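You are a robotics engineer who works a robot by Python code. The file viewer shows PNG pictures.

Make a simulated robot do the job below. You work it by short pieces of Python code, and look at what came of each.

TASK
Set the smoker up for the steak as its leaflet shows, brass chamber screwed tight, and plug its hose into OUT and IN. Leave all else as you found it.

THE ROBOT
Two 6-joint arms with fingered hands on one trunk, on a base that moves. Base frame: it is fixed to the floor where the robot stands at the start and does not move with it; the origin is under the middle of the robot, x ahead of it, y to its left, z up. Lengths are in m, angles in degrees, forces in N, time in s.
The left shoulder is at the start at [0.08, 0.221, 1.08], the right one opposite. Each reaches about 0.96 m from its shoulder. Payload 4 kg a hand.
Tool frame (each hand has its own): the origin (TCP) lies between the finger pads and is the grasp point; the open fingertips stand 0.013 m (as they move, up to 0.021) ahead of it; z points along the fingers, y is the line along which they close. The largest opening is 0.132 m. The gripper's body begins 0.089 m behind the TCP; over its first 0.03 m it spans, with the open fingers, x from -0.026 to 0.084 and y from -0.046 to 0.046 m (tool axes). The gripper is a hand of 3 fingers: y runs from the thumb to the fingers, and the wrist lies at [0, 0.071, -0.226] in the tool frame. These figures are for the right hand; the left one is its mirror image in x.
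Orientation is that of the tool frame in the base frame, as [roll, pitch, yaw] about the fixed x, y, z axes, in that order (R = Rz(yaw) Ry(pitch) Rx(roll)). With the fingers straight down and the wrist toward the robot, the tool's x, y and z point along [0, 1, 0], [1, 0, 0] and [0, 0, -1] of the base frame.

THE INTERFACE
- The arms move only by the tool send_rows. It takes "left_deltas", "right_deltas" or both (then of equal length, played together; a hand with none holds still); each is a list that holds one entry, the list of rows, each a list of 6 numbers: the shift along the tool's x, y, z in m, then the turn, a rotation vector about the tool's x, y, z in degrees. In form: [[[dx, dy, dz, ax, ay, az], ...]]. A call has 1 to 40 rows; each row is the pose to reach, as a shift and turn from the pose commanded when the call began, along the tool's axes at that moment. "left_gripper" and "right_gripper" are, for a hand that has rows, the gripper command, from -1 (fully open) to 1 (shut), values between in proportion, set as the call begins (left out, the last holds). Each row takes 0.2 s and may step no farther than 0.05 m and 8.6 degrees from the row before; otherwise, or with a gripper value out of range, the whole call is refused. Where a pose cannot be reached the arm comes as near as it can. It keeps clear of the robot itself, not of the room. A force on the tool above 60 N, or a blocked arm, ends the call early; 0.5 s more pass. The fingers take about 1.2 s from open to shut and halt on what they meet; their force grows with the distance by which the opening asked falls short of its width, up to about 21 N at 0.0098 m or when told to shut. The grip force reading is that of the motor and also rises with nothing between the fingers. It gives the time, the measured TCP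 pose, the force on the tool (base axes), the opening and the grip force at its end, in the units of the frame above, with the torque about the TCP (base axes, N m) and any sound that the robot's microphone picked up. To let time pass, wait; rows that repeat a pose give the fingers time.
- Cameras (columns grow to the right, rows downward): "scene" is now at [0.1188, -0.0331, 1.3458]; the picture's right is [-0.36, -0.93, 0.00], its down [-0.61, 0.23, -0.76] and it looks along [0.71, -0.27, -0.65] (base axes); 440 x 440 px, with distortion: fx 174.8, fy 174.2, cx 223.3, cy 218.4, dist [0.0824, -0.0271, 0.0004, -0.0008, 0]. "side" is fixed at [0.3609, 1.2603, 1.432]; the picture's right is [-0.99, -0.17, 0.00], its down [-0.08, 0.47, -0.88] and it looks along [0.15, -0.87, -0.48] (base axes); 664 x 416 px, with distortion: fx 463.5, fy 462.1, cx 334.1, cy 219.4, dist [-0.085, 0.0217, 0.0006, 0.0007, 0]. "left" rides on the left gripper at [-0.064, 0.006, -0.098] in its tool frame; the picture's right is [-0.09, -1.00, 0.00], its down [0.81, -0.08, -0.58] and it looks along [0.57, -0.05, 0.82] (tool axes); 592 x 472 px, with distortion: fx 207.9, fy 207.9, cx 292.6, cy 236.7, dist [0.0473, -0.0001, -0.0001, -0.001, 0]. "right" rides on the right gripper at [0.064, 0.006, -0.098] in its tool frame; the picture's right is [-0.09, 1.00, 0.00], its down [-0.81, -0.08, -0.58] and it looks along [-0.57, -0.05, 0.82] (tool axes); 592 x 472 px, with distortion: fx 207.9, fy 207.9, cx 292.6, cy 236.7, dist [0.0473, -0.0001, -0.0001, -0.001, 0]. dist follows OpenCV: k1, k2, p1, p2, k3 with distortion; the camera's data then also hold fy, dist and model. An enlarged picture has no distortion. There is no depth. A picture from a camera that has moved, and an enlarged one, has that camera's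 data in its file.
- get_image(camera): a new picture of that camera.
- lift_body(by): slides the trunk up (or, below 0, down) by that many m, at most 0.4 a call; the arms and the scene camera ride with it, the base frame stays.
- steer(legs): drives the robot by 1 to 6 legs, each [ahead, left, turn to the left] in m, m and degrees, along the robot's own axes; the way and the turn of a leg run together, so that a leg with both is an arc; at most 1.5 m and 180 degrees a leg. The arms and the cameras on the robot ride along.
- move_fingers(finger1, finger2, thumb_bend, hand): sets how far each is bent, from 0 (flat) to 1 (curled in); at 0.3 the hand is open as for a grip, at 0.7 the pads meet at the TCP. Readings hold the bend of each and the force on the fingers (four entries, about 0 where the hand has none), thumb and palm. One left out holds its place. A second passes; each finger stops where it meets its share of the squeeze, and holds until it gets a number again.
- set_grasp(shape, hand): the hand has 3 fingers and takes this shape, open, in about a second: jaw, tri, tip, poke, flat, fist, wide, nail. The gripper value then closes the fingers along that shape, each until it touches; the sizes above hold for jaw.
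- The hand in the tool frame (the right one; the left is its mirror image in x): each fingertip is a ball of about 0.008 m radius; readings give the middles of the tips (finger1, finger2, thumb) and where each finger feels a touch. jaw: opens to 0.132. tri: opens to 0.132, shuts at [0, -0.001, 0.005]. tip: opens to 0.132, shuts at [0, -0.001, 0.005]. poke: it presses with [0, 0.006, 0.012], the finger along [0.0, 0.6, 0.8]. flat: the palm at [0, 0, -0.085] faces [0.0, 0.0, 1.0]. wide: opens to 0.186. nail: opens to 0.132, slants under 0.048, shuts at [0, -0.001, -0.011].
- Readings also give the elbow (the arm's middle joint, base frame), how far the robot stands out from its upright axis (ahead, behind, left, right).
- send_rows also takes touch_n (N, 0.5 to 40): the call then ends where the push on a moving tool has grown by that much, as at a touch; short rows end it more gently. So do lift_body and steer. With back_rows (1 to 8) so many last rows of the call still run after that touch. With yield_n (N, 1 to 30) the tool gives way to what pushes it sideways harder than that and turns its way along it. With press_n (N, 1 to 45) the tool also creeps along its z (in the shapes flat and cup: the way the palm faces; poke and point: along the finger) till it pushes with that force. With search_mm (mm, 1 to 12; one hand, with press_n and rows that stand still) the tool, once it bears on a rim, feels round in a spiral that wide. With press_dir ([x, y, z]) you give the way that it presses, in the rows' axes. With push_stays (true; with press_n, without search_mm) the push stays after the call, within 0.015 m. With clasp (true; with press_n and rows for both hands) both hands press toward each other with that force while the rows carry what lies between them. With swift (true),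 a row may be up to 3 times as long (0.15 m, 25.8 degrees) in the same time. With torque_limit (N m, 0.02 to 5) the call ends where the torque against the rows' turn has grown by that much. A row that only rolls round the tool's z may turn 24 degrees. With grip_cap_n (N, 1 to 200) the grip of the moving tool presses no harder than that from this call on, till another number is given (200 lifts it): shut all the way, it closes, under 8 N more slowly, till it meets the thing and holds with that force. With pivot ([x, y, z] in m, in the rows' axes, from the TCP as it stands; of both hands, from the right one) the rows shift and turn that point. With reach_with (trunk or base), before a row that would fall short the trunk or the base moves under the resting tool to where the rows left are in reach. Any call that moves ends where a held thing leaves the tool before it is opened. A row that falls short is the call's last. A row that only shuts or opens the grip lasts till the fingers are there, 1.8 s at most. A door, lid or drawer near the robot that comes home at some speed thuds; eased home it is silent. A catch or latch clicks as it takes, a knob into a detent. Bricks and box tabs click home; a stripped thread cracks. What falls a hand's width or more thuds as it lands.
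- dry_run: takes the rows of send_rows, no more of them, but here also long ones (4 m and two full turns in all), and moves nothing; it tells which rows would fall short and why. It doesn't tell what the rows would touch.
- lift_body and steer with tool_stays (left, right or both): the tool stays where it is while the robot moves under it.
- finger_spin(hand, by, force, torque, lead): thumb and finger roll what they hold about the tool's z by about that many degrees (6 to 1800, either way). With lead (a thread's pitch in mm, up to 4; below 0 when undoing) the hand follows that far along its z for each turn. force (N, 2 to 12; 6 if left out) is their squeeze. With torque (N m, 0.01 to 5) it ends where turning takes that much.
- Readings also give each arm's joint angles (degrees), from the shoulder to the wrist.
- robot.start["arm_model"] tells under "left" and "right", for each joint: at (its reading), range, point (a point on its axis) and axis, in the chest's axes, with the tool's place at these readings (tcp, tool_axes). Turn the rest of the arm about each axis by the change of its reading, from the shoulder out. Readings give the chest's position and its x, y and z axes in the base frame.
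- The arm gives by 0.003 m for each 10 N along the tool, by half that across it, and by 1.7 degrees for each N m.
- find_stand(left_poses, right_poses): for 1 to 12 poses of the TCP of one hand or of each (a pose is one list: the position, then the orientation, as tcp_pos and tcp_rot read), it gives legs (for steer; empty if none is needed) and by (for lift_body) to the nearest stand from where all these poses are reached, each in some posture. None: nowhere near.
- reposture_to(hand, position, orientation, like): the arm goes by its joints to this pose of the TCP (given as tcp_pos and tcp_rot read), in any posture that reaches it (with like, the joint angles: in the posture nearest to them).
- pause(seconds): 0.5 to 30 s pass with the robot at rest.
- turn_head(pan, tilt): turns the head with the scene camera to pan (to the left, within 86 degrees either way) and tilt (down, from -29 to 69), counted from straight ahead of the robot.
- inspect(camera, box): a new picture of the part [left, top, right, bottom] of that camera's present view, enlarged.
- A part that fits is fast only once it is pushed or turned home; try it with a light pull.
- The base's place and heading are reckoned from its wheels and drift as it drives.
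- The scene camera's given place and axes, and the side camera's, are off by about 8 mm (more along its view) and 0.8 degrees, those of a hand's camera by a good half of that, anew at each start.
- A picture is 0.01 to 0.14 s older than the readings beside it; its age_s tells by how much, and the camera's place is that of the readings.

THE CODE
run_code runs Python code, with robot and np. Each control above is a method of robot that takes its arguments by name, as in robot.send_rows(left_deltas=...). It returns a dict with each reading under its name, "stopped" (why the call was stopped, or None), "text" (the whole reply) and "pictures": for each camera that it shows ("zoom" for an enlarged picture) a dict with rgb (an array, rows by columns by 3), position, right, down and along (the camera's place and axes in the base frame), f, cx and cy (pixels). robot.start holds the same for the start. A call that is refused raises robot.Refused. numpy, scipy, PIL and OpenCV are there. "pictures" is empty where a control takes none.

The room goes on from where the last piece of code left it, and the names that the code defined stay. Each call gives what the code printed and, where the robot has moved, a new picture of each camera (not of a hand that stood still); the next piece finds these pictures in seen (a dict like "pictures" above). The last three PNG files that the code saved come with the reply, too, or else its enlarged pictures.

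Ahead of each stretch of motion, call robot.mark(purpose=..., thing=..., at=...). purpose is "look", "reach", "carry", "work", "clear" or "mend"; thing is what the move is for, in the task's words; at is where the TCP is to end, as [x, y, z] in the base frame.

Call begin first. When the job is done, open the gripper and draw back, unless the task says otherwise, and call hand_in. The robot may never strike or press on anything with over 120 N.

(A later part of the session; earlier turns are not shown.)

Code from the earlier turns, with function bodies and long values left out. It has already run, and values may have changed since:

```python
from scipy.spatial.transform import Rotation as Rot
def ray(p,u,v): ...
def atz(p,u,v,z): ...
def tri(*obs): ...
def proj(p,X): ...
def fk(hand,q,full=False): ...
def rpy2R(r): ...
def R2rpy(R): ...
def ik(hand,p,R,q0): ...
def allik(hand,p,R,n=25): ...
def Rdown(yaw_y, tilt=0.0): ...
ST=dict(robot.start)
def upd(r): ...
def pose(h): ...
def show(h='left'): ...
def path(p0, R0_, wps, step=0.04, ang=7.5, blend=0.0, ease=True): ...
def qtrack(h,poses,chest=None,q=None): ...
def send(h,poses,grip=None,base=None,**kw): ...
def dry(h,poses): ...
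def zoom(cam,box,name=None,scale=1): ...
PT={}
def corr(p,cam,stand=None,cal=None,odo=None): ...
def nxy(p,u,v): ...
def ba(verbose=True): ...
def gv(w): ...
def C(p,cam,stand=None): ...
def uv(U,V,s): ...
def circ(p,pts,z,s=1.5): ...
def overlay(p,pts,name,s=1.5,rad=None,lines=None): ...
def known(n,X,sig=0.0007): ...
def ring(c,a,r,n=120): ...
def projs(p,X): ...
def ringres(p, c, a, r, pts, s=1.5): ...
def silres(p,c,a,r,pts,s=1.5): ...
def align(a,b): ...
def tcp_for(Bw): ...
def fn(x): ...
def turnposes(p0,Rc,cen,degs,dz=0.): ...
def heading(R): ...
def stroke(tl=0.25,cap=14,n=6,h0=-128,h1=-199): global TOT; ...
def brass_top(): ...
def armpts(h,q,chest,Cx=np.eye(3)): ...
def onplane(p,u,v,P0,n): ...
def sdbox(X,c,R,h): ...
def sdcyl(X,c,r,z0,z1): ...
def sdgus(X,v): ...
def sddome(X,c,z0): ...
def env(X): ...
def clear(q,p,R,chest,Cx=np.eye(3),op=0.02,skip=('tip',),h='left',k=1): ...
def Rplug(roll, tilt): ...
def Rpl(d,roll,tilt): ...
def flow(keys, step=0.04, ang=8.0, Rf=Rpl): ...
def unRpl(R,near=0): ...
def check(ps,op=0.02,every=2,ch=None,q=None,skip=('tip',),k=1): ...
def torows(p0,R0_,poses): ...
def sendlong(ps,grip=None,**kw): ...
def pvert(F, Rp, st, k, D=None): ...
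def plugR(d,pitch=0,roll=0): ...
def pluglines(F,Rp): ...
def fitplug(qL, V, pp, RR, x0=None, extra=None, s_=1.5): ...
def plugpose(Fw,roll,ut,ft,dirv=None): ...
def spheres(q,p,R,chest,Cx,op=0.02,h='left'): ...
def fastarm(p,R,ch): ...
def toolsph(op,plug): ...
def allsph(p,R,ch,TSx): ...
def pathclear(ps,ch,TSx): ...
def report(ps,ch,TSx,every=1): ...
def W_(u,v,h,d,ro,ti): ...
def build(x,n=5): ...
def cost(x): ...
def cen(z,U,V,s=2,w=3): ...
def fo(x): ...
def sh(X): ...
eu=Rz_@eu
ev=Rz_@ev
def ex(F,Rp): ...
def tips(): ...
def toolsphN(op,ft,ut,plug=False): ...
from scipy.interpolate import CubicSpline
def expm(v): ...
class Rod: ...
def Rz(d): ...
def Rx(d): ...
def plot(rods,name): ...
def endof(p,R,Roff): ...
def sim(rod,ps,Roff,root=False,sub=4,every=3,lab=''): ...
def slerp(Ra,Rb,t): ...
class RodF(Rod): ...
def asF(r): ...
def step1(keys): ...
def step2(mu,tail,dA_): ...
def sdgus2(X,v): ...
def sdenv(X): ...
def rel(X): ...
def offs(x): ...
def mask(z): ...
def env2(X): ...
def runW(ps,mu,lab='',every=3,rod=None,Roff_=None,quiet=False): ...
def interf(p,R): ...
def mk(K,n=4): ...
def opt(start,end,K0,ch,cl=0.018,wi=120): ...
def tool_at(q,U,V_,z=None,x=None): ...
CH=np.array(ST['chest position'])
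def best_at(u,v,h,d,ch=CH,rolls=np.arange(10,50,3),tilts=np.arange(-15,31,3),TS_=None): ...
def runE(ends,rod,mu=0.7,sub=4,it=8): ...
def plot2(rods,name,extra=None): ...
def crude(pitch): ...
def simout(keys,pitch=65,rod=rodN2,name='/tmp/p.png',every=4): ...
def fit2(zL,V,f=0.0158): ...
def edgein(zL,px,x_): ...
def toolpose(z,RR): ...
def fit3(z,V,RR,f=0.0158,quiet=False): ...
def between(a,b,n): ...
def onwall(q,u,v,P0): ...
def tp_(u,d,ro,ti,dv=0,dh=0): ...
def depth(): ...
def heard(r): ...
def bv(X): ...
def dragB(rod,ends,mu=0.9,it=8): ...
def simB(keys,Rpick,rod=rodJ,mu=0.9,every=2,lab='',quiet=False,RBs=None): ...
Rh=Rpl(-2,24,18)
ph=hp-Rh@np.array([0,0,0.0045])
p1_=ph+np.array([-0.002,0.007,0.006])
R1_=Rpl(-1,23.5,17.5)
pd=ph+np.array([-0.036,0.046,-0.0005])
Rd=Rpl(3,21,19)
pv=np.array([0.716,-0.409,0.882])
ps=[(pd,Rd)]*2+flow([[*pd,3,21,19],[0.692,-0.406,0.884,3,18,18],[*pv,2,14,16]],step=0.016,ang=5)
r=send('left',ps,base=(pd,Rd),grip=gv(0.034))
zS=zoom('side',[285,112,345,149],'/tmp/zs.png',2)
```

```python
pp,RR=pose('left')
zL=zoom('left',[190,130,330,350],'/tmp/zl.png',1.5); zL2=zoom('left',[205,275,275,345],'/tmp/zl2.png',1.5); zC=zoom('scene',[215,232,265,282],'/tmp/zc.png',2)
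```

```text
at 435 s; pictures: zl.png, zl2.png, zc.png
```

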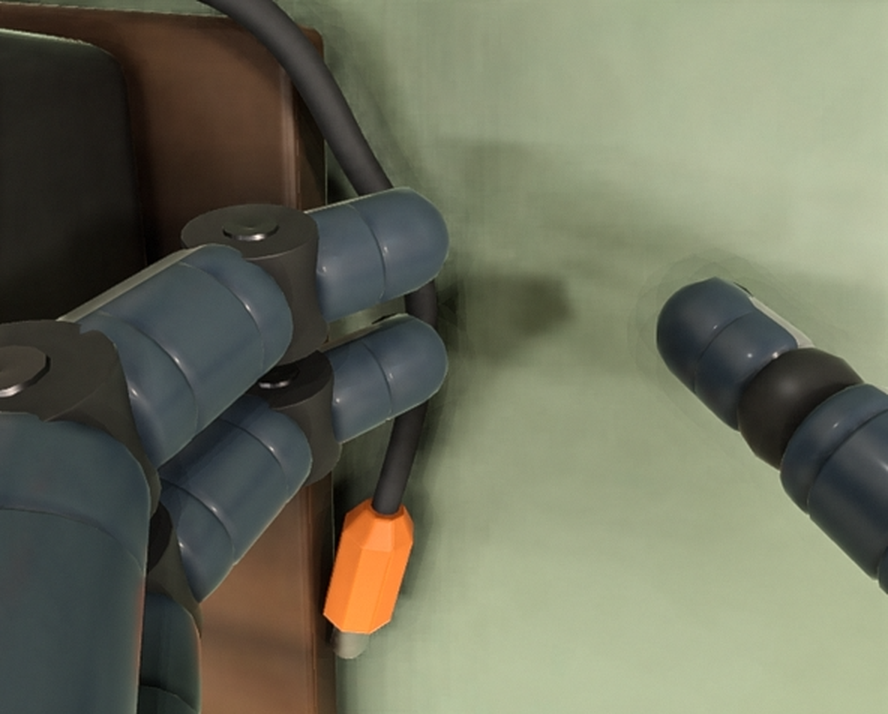

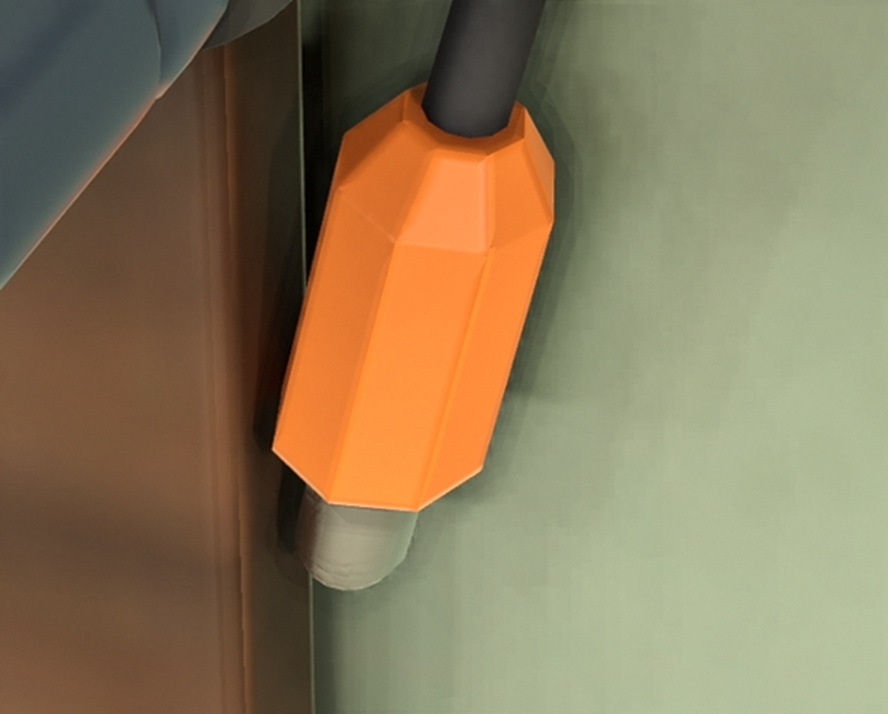

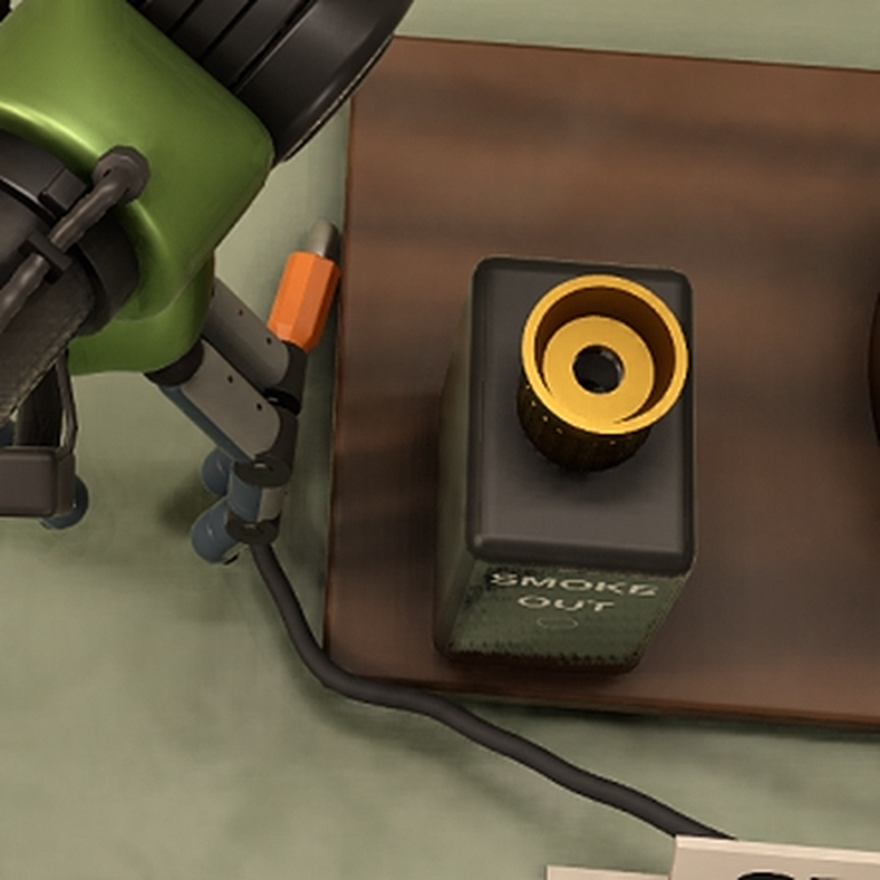

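```python
qL=C(zL,'left'); qS_=C(zS,'side',0)
sS=np.array([(345,434),(400,450),(470,462),(540,466),(610,463),(680,453),(750,430),(830,397),(900,375),(950,345),(985,300)],float)
dense=CubicSpline(np.arange(len(sS)),sS)(np.linspace(0,len(sS)-1,400)); HB=[]
for h_ in [(387,505),(400,460),(410,420),(421,300),(372,185),(345,140),(310,75),(265,20)]:
    best=min((tri((qS_,*uv(*d,2)),(qL,*uv(*h_,1.5))) for d in dense),key=lambda t:t[1][0]); print(best,bv(best[0])); HB.append(best[0])
V={('f',-2):(273,449),('f',-1):(329,504),('f',1):(416,511),('f',2):(481,468),('r',-2):(340,187),('r',-1):(395,243),('r',1):(490,251),('r',2):(552,222),('r',3):(554,165),('r',-3):(344,133),('t',-1):(434,150),('t',1):(485,156),('t',2):(523,138),('t',3):(524,107),('t',-2):(403,121),('t',-3):(406,91)}
pt=toolpose(zL2,RR); xB,FB,RpB=fitplug(C(zL2,'left'),V,pt,RR,x0=[0.08,0.03,0.02,0,-15,-15])
print(FB.round(4),bv(FB),bv(FB-RpB[:,0]*0.033),Rot.from_matrix(RpB).as_euler('xyz',degrees=True).round(1))
print('side face',bv(atz(qS_,*uv(163,410,2),0.8465)))
print('edge',bv(atz(qL,*uv(287,150,1.5),0.856)),bv(atz(qL,*uv(307,690,1.5),0.856)),'foot',bv(atz(qL,*uv(327,150,1.5),0.838)),bv(atz(qL,*uv(337,690,1.5),0.838)))
```

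```text
(array([ 0.777 , -0.4496,  0.8501]), [0.0004, 0.0004]) [0.1045 0.0184 0.8501]
(array([ 0.7657, -0.4479,  0.848 ]), [0.0, 0.0]) [0.0933 0.0206 0.848 ]
(array([ 0.7551, -0.4463,  0.8473]), [0.0, 0.0]) [0.0828 0.0226 0.8473]
(array([ 0.7248, -0.4447,  0.8496]), [0.0, 0.0]) [0.0526 0.0255 0.8496]
(array([ 0.7013, -0.4547,  0.8548]), [0.0001, 0.0001]) [0.0287 0.0165 0.8548]
(array([ 0.6931, -0.4593,  0.8577]), [0.0001, 0.0001]) [0.0203 0.0122 0.8577]
(array([ 0.6821, -0.4653,  0.8605]), [0.0001, 0.0001]) [0.009  0.0067 0.8605]
(array([ 0.6737, -0.4728,  0.8632]), [0.0, 0.0]) [ 0.0003 -0.0005  0.8632]
plug in tool [0.1031 0.0412 0.0175] [ -6.2 -12.7 -12.3] res 4.2
[ 0.8122 -0.457   0.848 ] [0.1394 0.0096 0.848 ] [0.1072 0.0168 0.8481] [-23.3   0.2 -10.4]
side face [ 0.1412 -0.0002  0.8465]
edge [ 0.0234 -0.0016  0.856 ] [ 0.1626 -0.0013  0.856 ] foot [ 0.024  -0.0031  0.838 ] [ 0.1805 -0.0028  0.838 ]
at 435 s; pictures: none, as the robot has not moved
```

```python
def BW(u,v,z): X=PT['boardFL']+eu*u+ev*v; X[2]=z; return X
def byball(u,v,z,d,ro,ti=0,e=0.023):
    R_=Rpl(d,ro,ti); return BW(u,v,z)-R_@np.array([0,e,0.0055]),R_
land=[byball(0.060,v,z,2.4,ro) for v,z,ro in ((0.010,0.868,7),(0.0115,0.859,6),(0.014,0.8525,5),(0.021,0.8505,3),(0.030,0.850,1),(0.038,0.850,0))]
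report(land,CH,toolsph(0.030,False))
pp,RR=pose('left'); pl,Rl=land[0]
ps=flow([[*pp,*unRpl(RR,0)],[*(pl+[-0.003,0.004,0.008]),2.4,9,4],[*pl,2.4,7,0]],step=0.012,ang=5); Dm,j6,D,en,sn=pathclear(ps,CH,toolsph(0.032,False)); print(Dm.min(2).min(0).round(3),j6.max()); r=dry('left',ps+land[1:])
```

```text
0 [ 0.061  0.297 -0.006] [ 2.  7. -0.] j6 102 D 0.612 [('table', 'finger', 0.009), ('smoker', 'finger', 0.01), ('brass', 'wrist', 0.027)]
1 [ 0.061  0.299 -0.015] [ 2.  6. -0.] j6 101 D 0.62 [('table', 'finger', 0.001), ('smoker', 'finger', 0.011), ('brass', 'wrist', 0.017)]
2 [ 0.061  0.301 -0.021] [ 2.  5. -0.] j6 100 D 0.626 [('table', 'finger', -0.005), ('brass', 'wrist', 0.01), ('smoker', 'finger', 0.012)]
3 [ 0.061  0.308 -0.022] [ 2.  3. -0.] j6 101 D 0.629 [('table', 'finger', -0.005), ('brass', 'wrist', 0.007), ('smoker', 'finger', 0.018)]
4 [ 0.061  0.317 -0.022] [ 2.  1. -0.] j6 102 D 0.63 [('table', 'finger', -0.004), ('brass', 'wrist', 0.005), ('smoker', 'finger', 0.026)]
5 [ 0.061  0.325 -0.021] [2. 0. 0.] j6 102 D 0.629 [('table', 'finger', -0.004), ('brass', 'wrist', 0.006), ('smoker', 'finger', 0.033)]
[0.018 0.017 0.017 0.012 0.009] 104.67669263194172
every row is in reach
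left fingertips at the last pose, as now bent (base frame): [[0.719, -0.435, 0.851], [0.743, -0.434, 0.851], [0.729, -0.384, 0.852]]
at 435 s; pictures: scene, side
```

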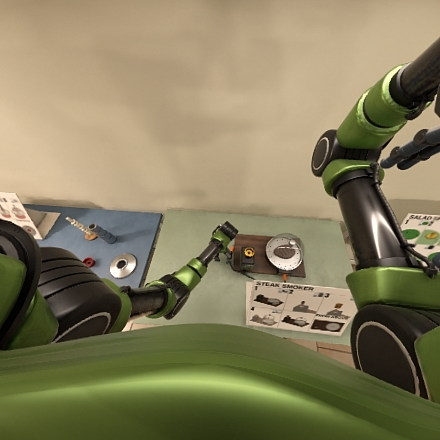

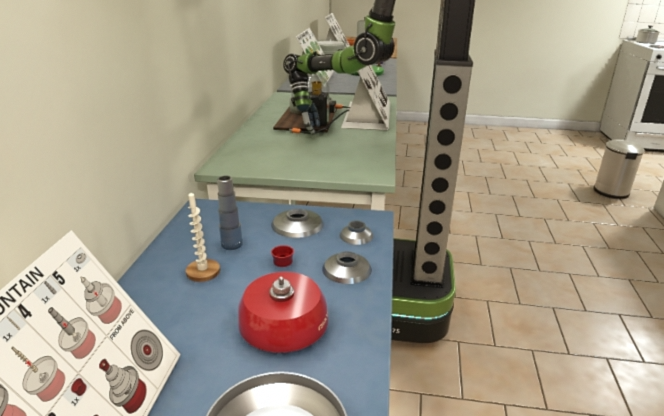

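```python
robot.mark(purpose='reach',thing='hose plug for OUT',at=byball(0.13,0.034,0.851,-5,3)[0].round(4).tolist())
r=send('left',ps,grip=gv(0.030),touch_n=3); pcmd,Rcmd=ps[-1]; pp,RR=pose('left'); print([bv(pp+RR@np.array(t_)) for t_ in ST['left_fingertips']])
zL=zoom('left',[220,150,360,320],'/tmp/zl.png',1.5); zS=zoom('side',[275,70,365,150],'/tmp/zs.png',1.5); zC=zoom('scene',[215,232,265,282],'/tmp/zc.png',2)
pt=toolpose(zL,RR); print([bv(pt+RR@np.array(t_)) for t_ in ST['left_fingertips']])
```

```text
t 437.2 stop None | left p [0.7317, -0.4373, 0.8708] r [173.2, -0.2, 2.5] F [0.3, -0.2, -0.8] T [0.0, 0.01, 0.0] open 0.0303 grip 0.0 q [-38.7, 3.8, 0.0, 76.0, -24.9, -101.8, -48.8]
[array([0.0484, 0.0095, 0.8685]), array([0.0723, 0.0091, 0.8686]), array([0.0599, 0.0563, 0.8638])]
[array([0.049 , 0.0107, 0.8692]), array([0.0729, 0.0102, 0.8693]), array([0.0605, 0.0575, 0.8645])]
at 437 s; pictures: scene, left, side, zl.png, zs.png, zc.png
```

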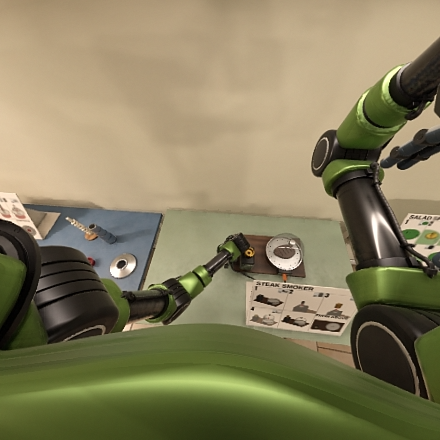

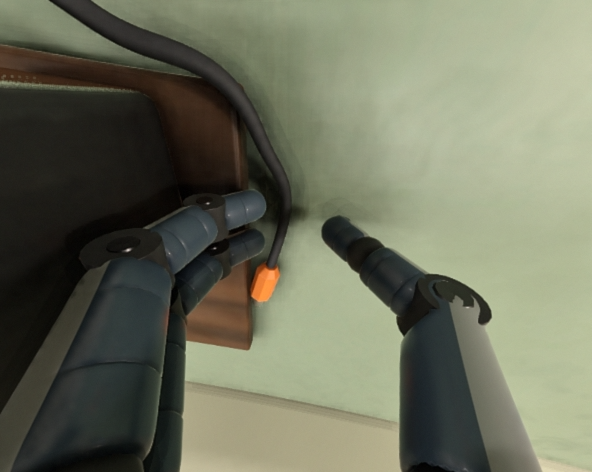

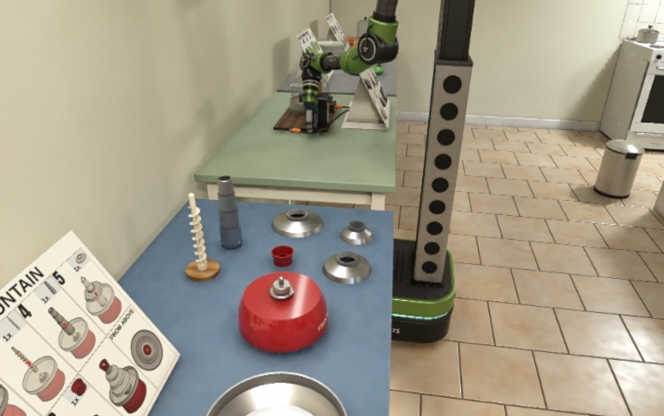

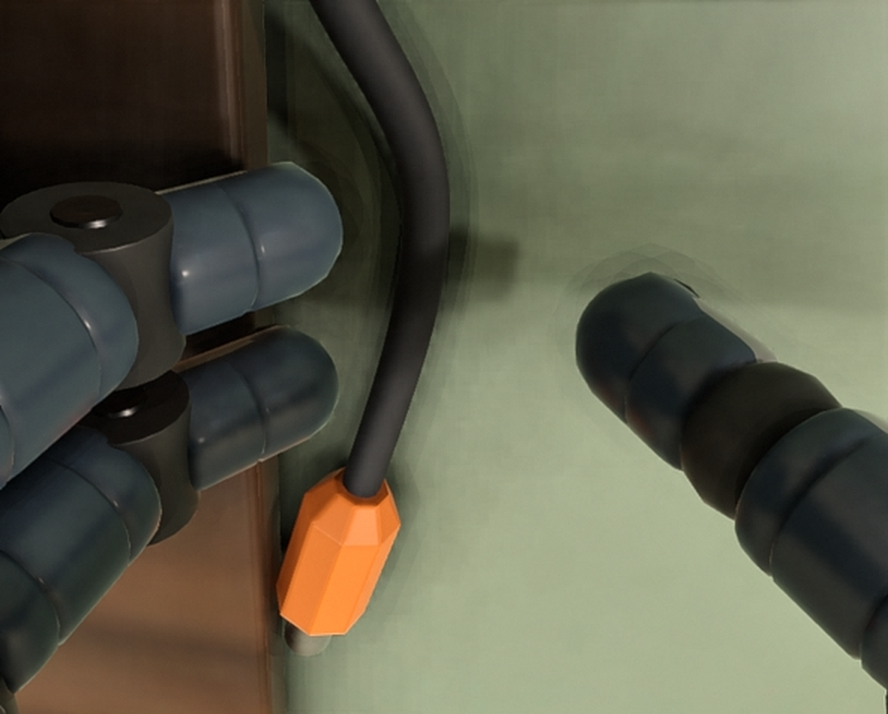

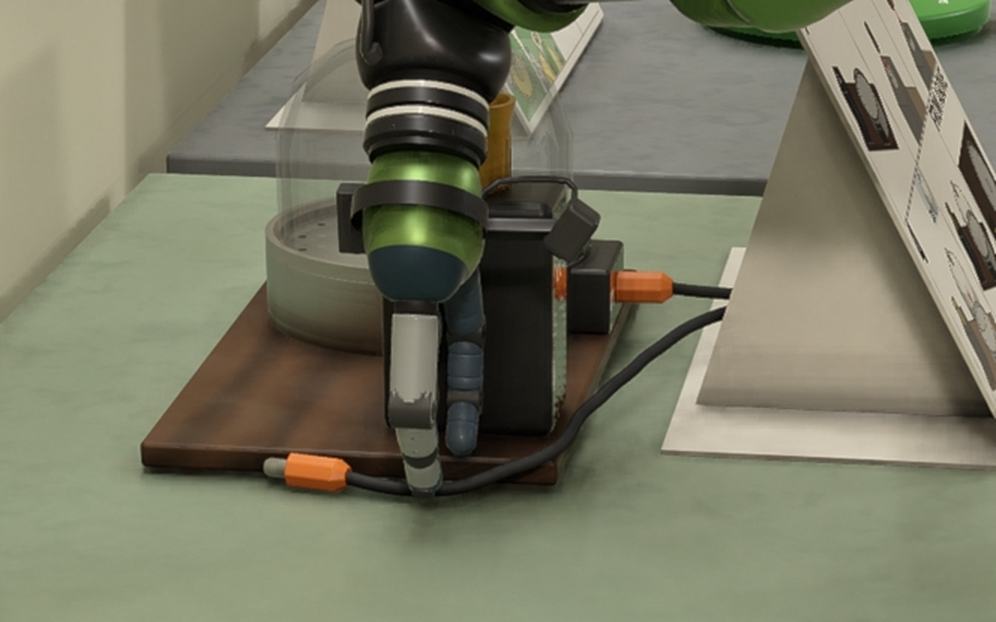

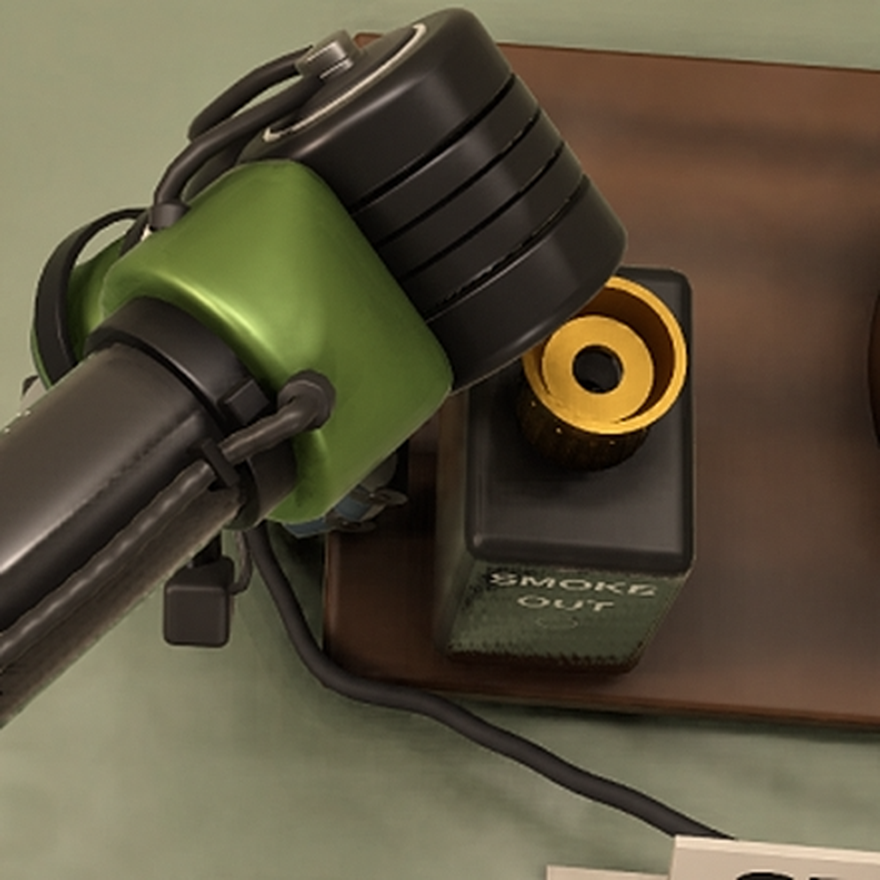

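```python
qL=C(zL,'left')
print('hose',bv(atz(qL,*uv(425,200,1.5),0.8496)),bv(atz(qL,*uv(410,340,1.5),0.8478)),'edge',bv(atz(qL,*uv(232,100,1.5),0.856)))
land=[byball(0.060,v,z,2.4,ro) for v,z,ro in ((0.0105,0.8635,6.5),(0.0115,0.859,6),(0.0128,0.855,5.5),(0.0145,0.8525,5),(0.019,0.8515,5),(0.025,0.8515,5),(0.031,0.8515,4.7),(0.037,0.8512,4.3))]
r=send('left',land,base=(pcmd,Rcmd),touch_n=3); pcmd,Rcmd=land[-1]; pp,RR=pose('left'); print([bv(pp+RR@np.array(t_)) for t_ in ST['left_fingertips']]); tips()
zL=zoom('left',[220,170,360,340],'/tmp/zl.png',1.5); zS=zoom('side',[278,112,338,149],'/tmp/zs.png',2)
```

```text
hose [0.0509 0.0255 0.8496] [0.0757 0.0247 0.8478] edge [0.0381 0.0008 0.856 ]
t 438.9 stop stopped in row 6 (left hand): the force on the tool changed by as much as was asked; the commanded pose now lies on the row's line, as far along as the tool got | left p [0.7316, -0.4316, 0.8565] r [174.9, 0.0, 2.7] F [-0.9, 2.3, 3.0] T [0.05, 0.0, 0.0] open 0.0315 grip 0.0 q [-38.8, 5.0, 0.0, 71.7, -25.8, -100.4, -47.5]
[array([0.0486, 0.0153, 0.8535]), array([0.0725, 0.0149, 0.8536]), array([0.06  , 0.0622, 0.8502])]
[0.3, 0.0, 0.0, 0.1, 2.5, 0.0]
[-0.0114, 0.0226, 0.005] [-0.0006  0.0135 -0.0016]
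[0.0125, 0.0231, 0.005] None
[0.0002, -0.0244, 0.0041] [ 0.0003 -0.0011  0.0098]
at 439 s; pictures: scene, left, side, zl.png, zs.png
```

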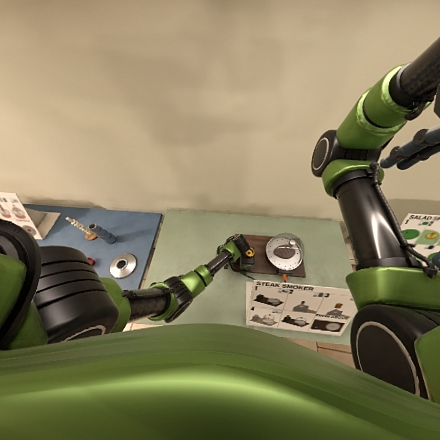

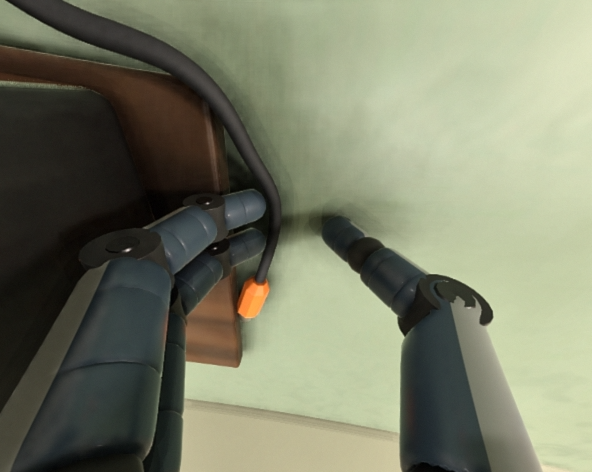

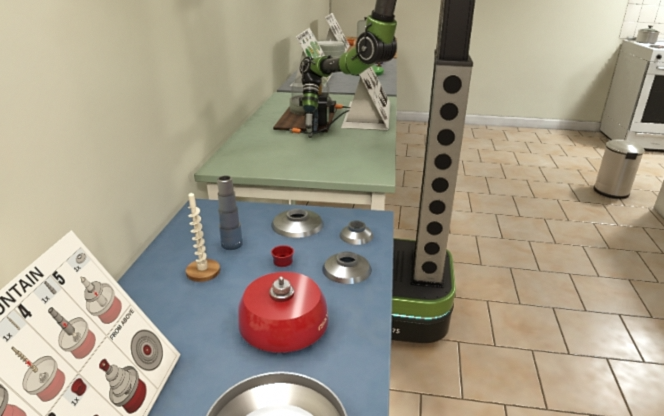

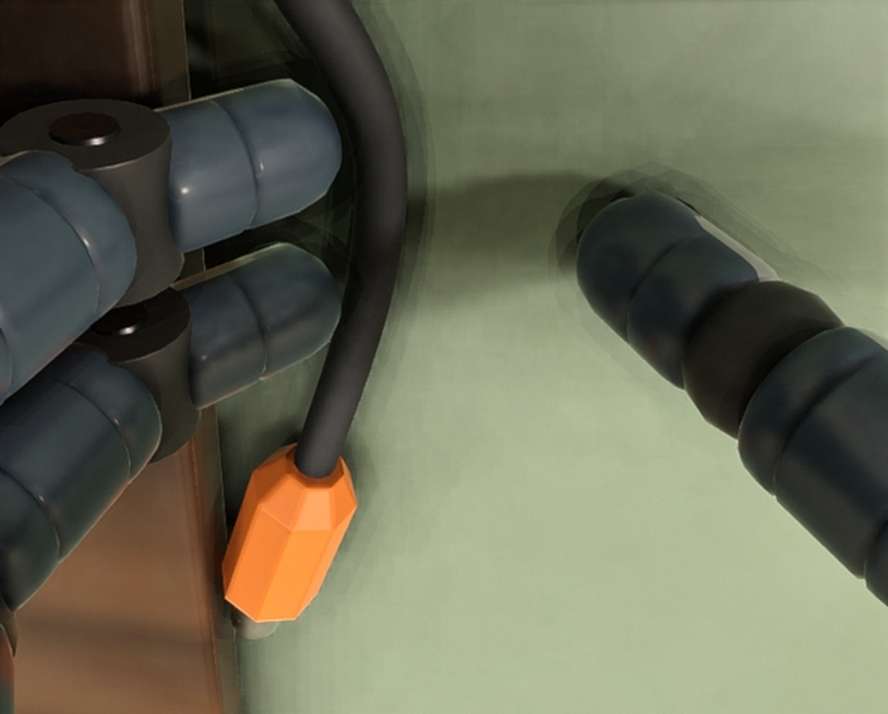

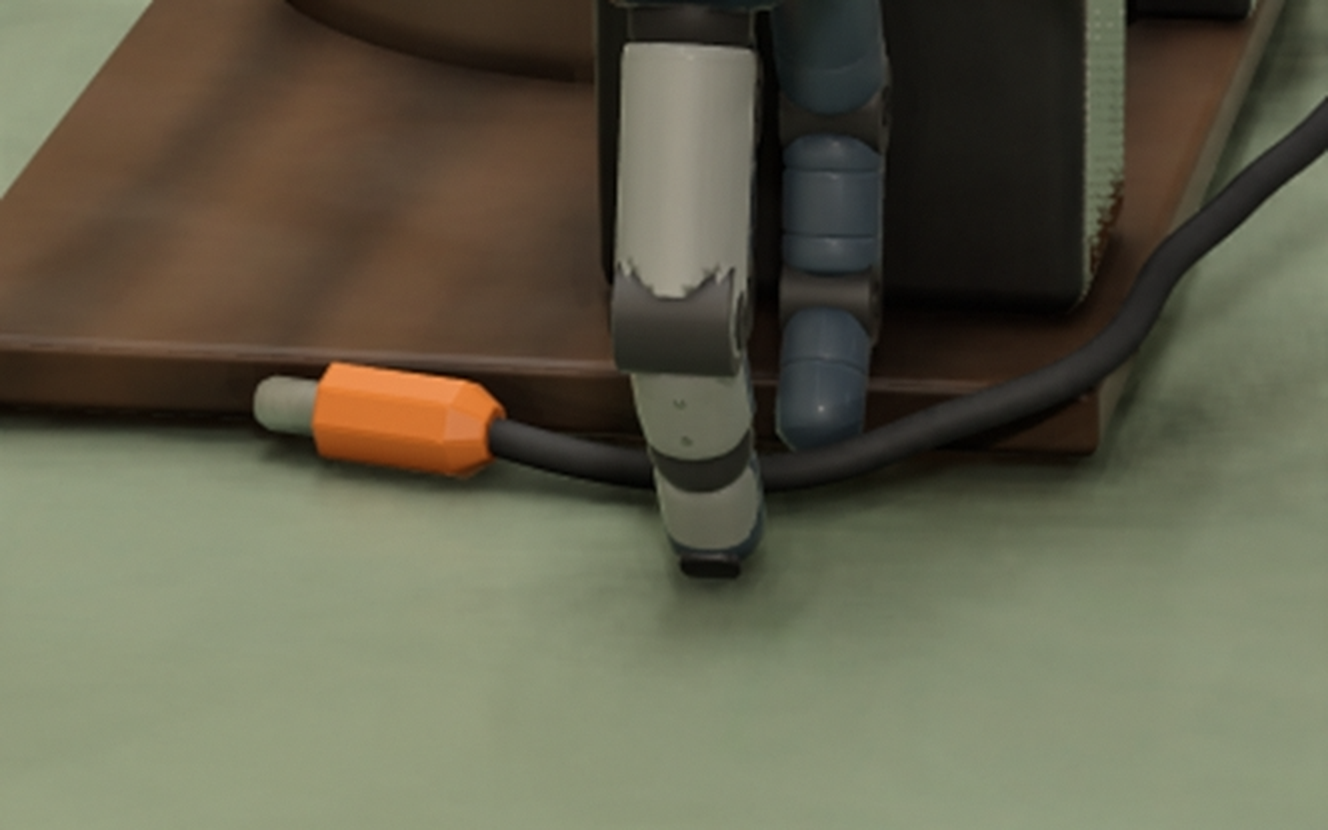

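```python
def bythumb(u,v,d,ro,ti=0,zt_=0.8513):
    p_,R_=byball(u,v,0.85,d,ro,ti); p_[2]=zt_-(R_@np.array([0,-0.0244,0.0041]))[2]; return p_,R_
sl=[bythumb(*k) for k in ((0.060,0.0175,2.4,4.3,0),(0.061,0.022,2.4,3.3,0),(0.063,0.027,2,2.5,0),(0.067,0.032,1,2,0),(0.073,0.036,-1,1.5,0),(0.080,0.039,-3,1.2,0))]
report(sl,CH,toolsph(0.030,False))
r=send('left',sl,touch_n=3); pcmd,Rcmd=sl[-1]; pp,RR=pose('left'); print([bv(pp+RR@np.array(t_)) for t_ in ST['left_fingertips']]); tips()
zL=zoom('left',[220,170,360,340],'/tmp/zl.png',1.5); zS=zoom('side',[278,112,338,149],'/tmp/zs.png',2)
```

```text
0 [ 0.061  0.305 -0.02 ] [ 2.  4. -0.] j6 101 D 0.626 [('table', 'finger', -0.003), ('brass', 'wrist', 0.011), ('smoker', 'finger', 0.015)]
1 [ 0.062  0.309 -0.02 ] [ 2.  3. -0.] j6 101 D 0.627 [('table', 'finger', -0.004), ('brass', 'wrist', 0.01), ('smoker', 'finger', 0.019)]
2 [ 0.064  0.314 -0.02 ] [ 2.  3. -0.] j6 101 D 0.628 [('table', 'finger', -0.004), ('brass', 'wrist', 0.009), ('smoker', 'finger', 0.024)]
3 [ 0.068  0.319 -0.021] [ 1.  2. -0.] j6 101 D 0.629 [('table', 'finger', -0.004), ('brass', 'wrist', 0.009), ('smoker', 'finger', 0.028)]
4 [ 0.075  0.323 -0.021] [-1.  2.  0.] j6 99 D 0.631 [('table', 'finger', -0.004), ('brass', 'wrist', 0.009), ('smoker', 'finger', 0.031)]
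5 [ 0.083  0.326 -0.021] [-3.  1.  0.] j6 98 D 0.633 [('table', 'finger', -0.004), ('brass', 'wrist', 0.01), ('smoker', 'finger', 0.034)]
t 441.1 stop None | left p [0.7542, -0.4082, 0.8552] r [179.0, 0.0, -3.2] F [-1.1, 0.1, -0.3] T [0.02, 0.03, 0.0] open 0.031 grip 0.1 q [-36.5, 6.8, 0.0, 68.6, -32.0, -98.0, -54.4]
[array([0.0691, 0.0376, 0.8503]), array([0.0936, 0.0364, 0.8506]), array([0.086 , 0.0849, 0.8507])]
[0.1, 0.1, 0.0, 0.0, 0.0, 0.0]
[-0.012, 0.0243, 0.0053] [ 0.      0.0118 -0.0019]
[0.0125, 0.0231, 0.005] None
[0.0002, -0.0244, 0.0041] [ 0.0003 -0.0011  0.0098]
at 441 s; pictures: scene, left, side, zl.png, zs.png
```

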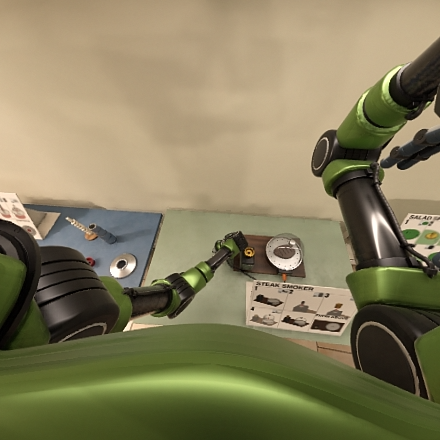

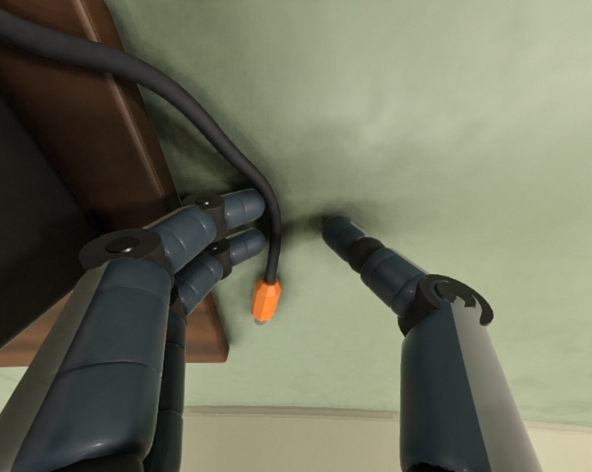

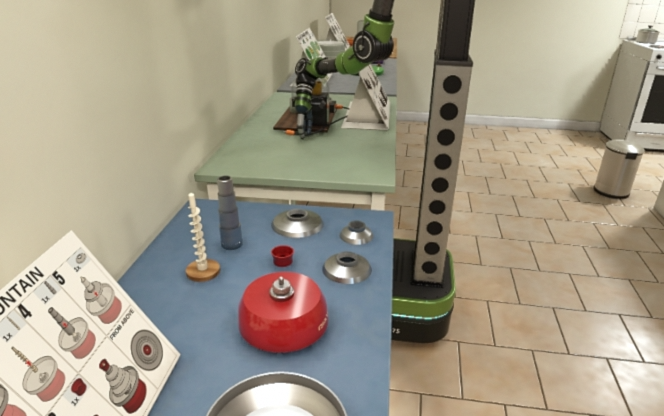

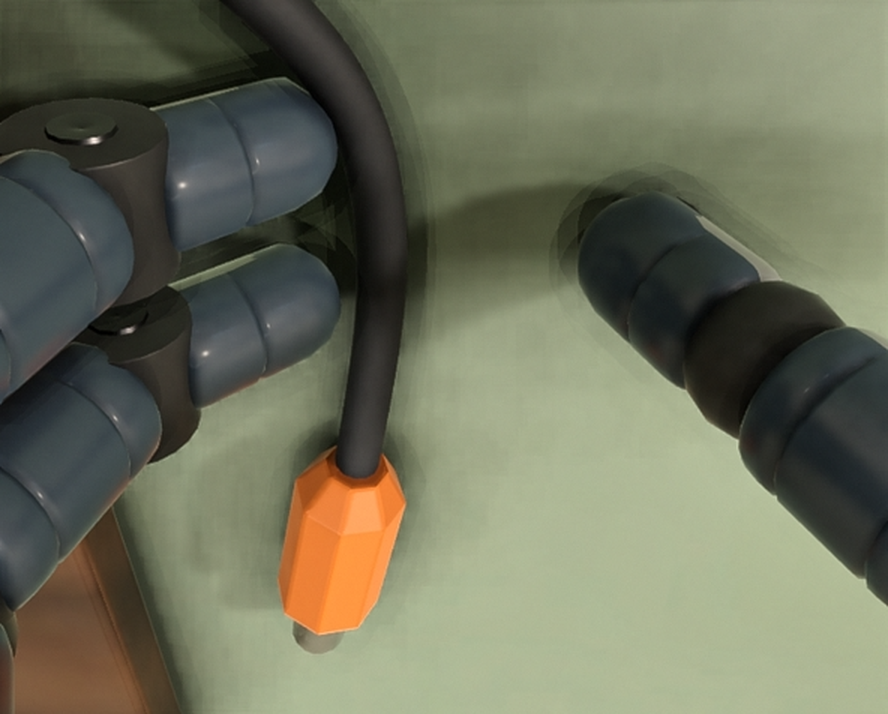

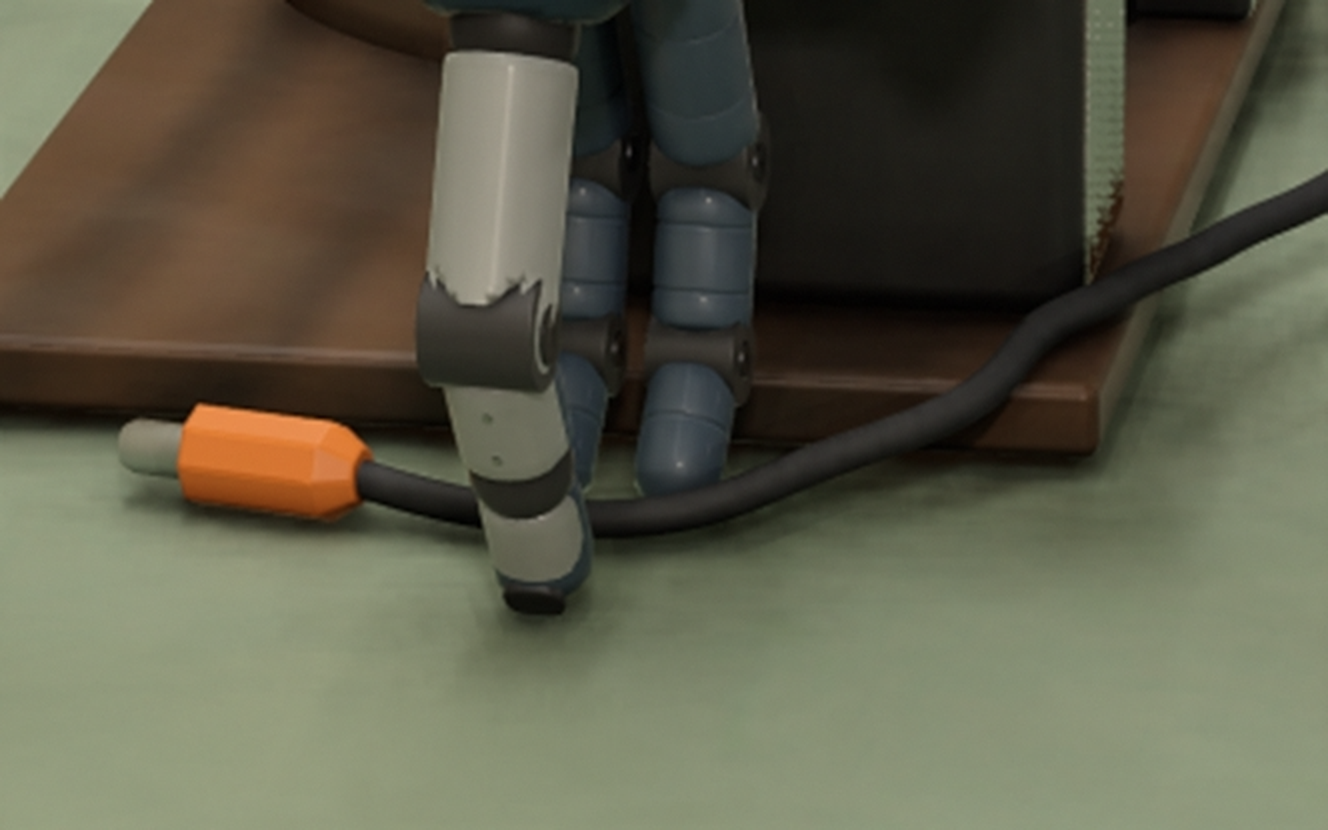

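```python
zL2=zoom('left',[235,268,305,338],'/tmp/zl2.png',1.5); zC=zoom('scene',[215,232,275,292],'/tmp/zc.png',2); zS=zoom('side',[270,70,380,155],'/tmp/zs.png',1.5)
```

```text
at 441 s; pictures: zl2.png, zc.png, zs.png
```

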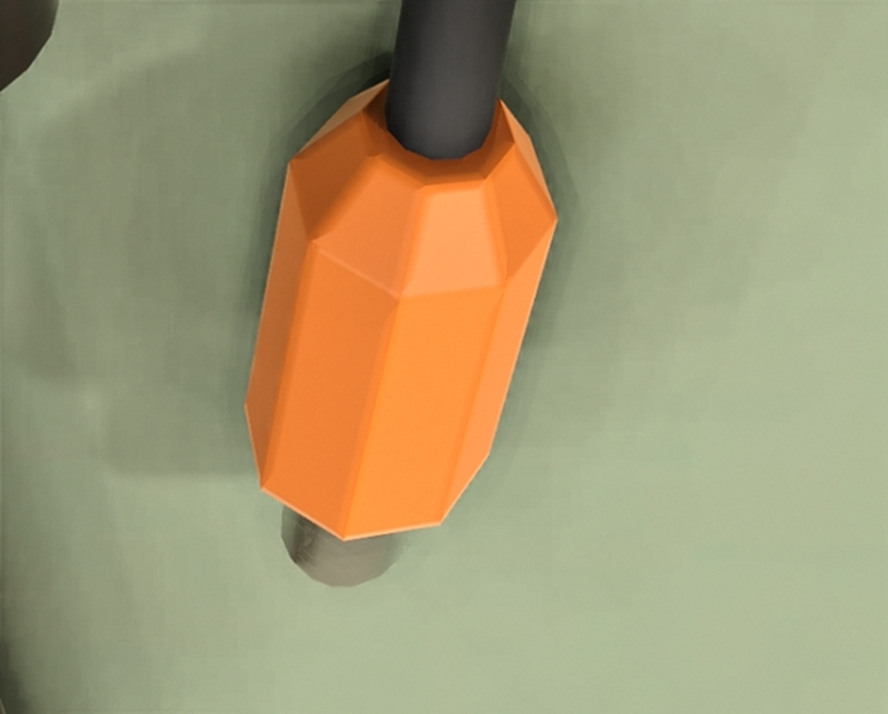

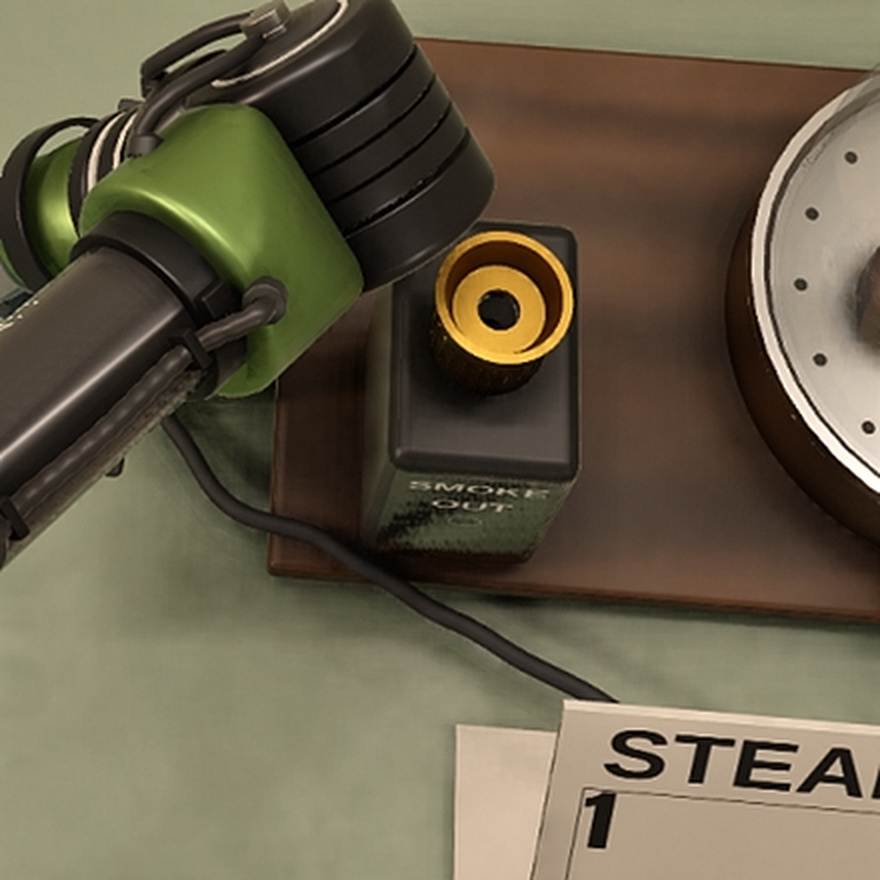

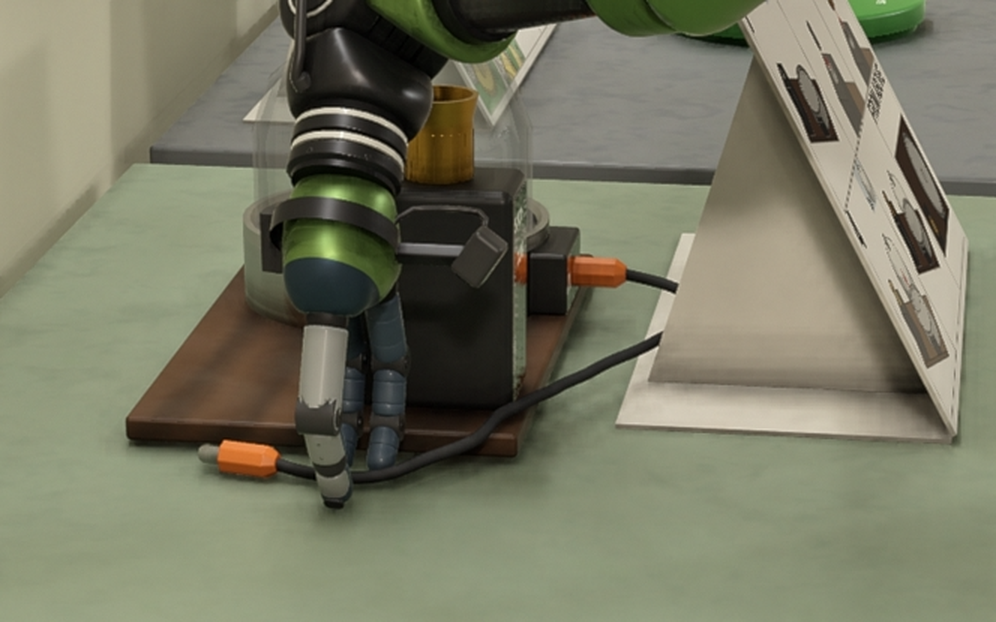

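```python
V={('r',-1):(400,296),('f',-1):(345,540),('t',-1):(419,186),('r',1):(503,287),('f',1):(441,524),('t',1):(484,178),('r',2):(556,219),('f',2):(489,455),('t',2):(514,141),('r',-2):(315,241),('f',-2):(262,489),('t',-2):(374,156),('r',-3):(289,163),('f',-3):(245,407)}
pt=toolpose(zL2,RR); xB,FB,RpB=fitplug(C(zL2,'left'),V,pt,RR,x0=[0.08,0.02,0.007,0,0,-5])
print(FB.round(4),bv(FB),bv(FB-RpB[:,0]*0.033),Rot.from_matrix(RpB).as_euler('xyz',degrees=True).round(1))
```

```text
plug in tool [0.0758 0.0158 0.0074] [-18.7   0.2  -7.3] res 3.8
[ 0.8279 -0.4284  0.8482] [0.1562 0.0375 0.8482] [0.124  0.0448 0.8482] [-19.7   0.1 -10.5]
at 441 s; pictures: none, as the robot has not moved
```

```python
sl=[bythumb(*k,zt_=0.8511) for k in ((0.086,0.0382,-5,1,0),(0.095,0.0365,-8,0.8,0),(0.105,0.034,-10,0.6,0),(0.115,0.032,-11,0.5,0),(0.125,0.030,-11,0.5,0),(0.134,0.0288,-11,0.5,0),(0.140,0.028,-11,0.5,0))]
Dm,j6,D,en,sn=pathclear(sl,CH,toolsph(0.030,False)); print(np.delete(Dm,en.index('table'),0).min(2).min(0).round(3))
r=send('left',sl,base=(pcmd,Rcmd),touch_n=3.5); pcmd,Rcmd=sl[-1]; pp,RR=pose('left'); print([bv(pp+RR@np.array(t_)) for t_ in ST['left_fingertips']],heard(r)); tips()
zL=zoom('left',[235,180,345,300],'/tmp/zl.png',1.5); zS=zoom('side',[260,112,310,143],'/tmp/zs.png',2)
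```

```text
[0.01  0.01  0.011 0.013 0.018 0.023 0.026]
t 444.3 stop None | left p [0.8148, -0.4175, 0.8564] r [179.6, 0.0, -11.2] F [0.1, -0.1, -0.3] T [-0.01, -0.01, -0.01] open 0.0313 grip 0.1 q [-33.5, 15.4, 0.0, 56.9, -36.2, -89.9, -61.5]
[array([0.1261, 0.0294, 0.8518]), array([0.1503, 0.0235, 0.8516]), array([0.1494, 0.0731, 0.8523])] []
[0.2, 0.0, 0.0, 0.0, 0.1, 0.1]
[-0.0124, 0.023, 0.0048] [ 0.0029 -0.007   0.0017]
[0.0125, 0.0231, 0.005] None
[-0.0001, -0.0249, 0.0039] None
at 444 s; pictures: scene, left, side, zl.png, zs.png
```

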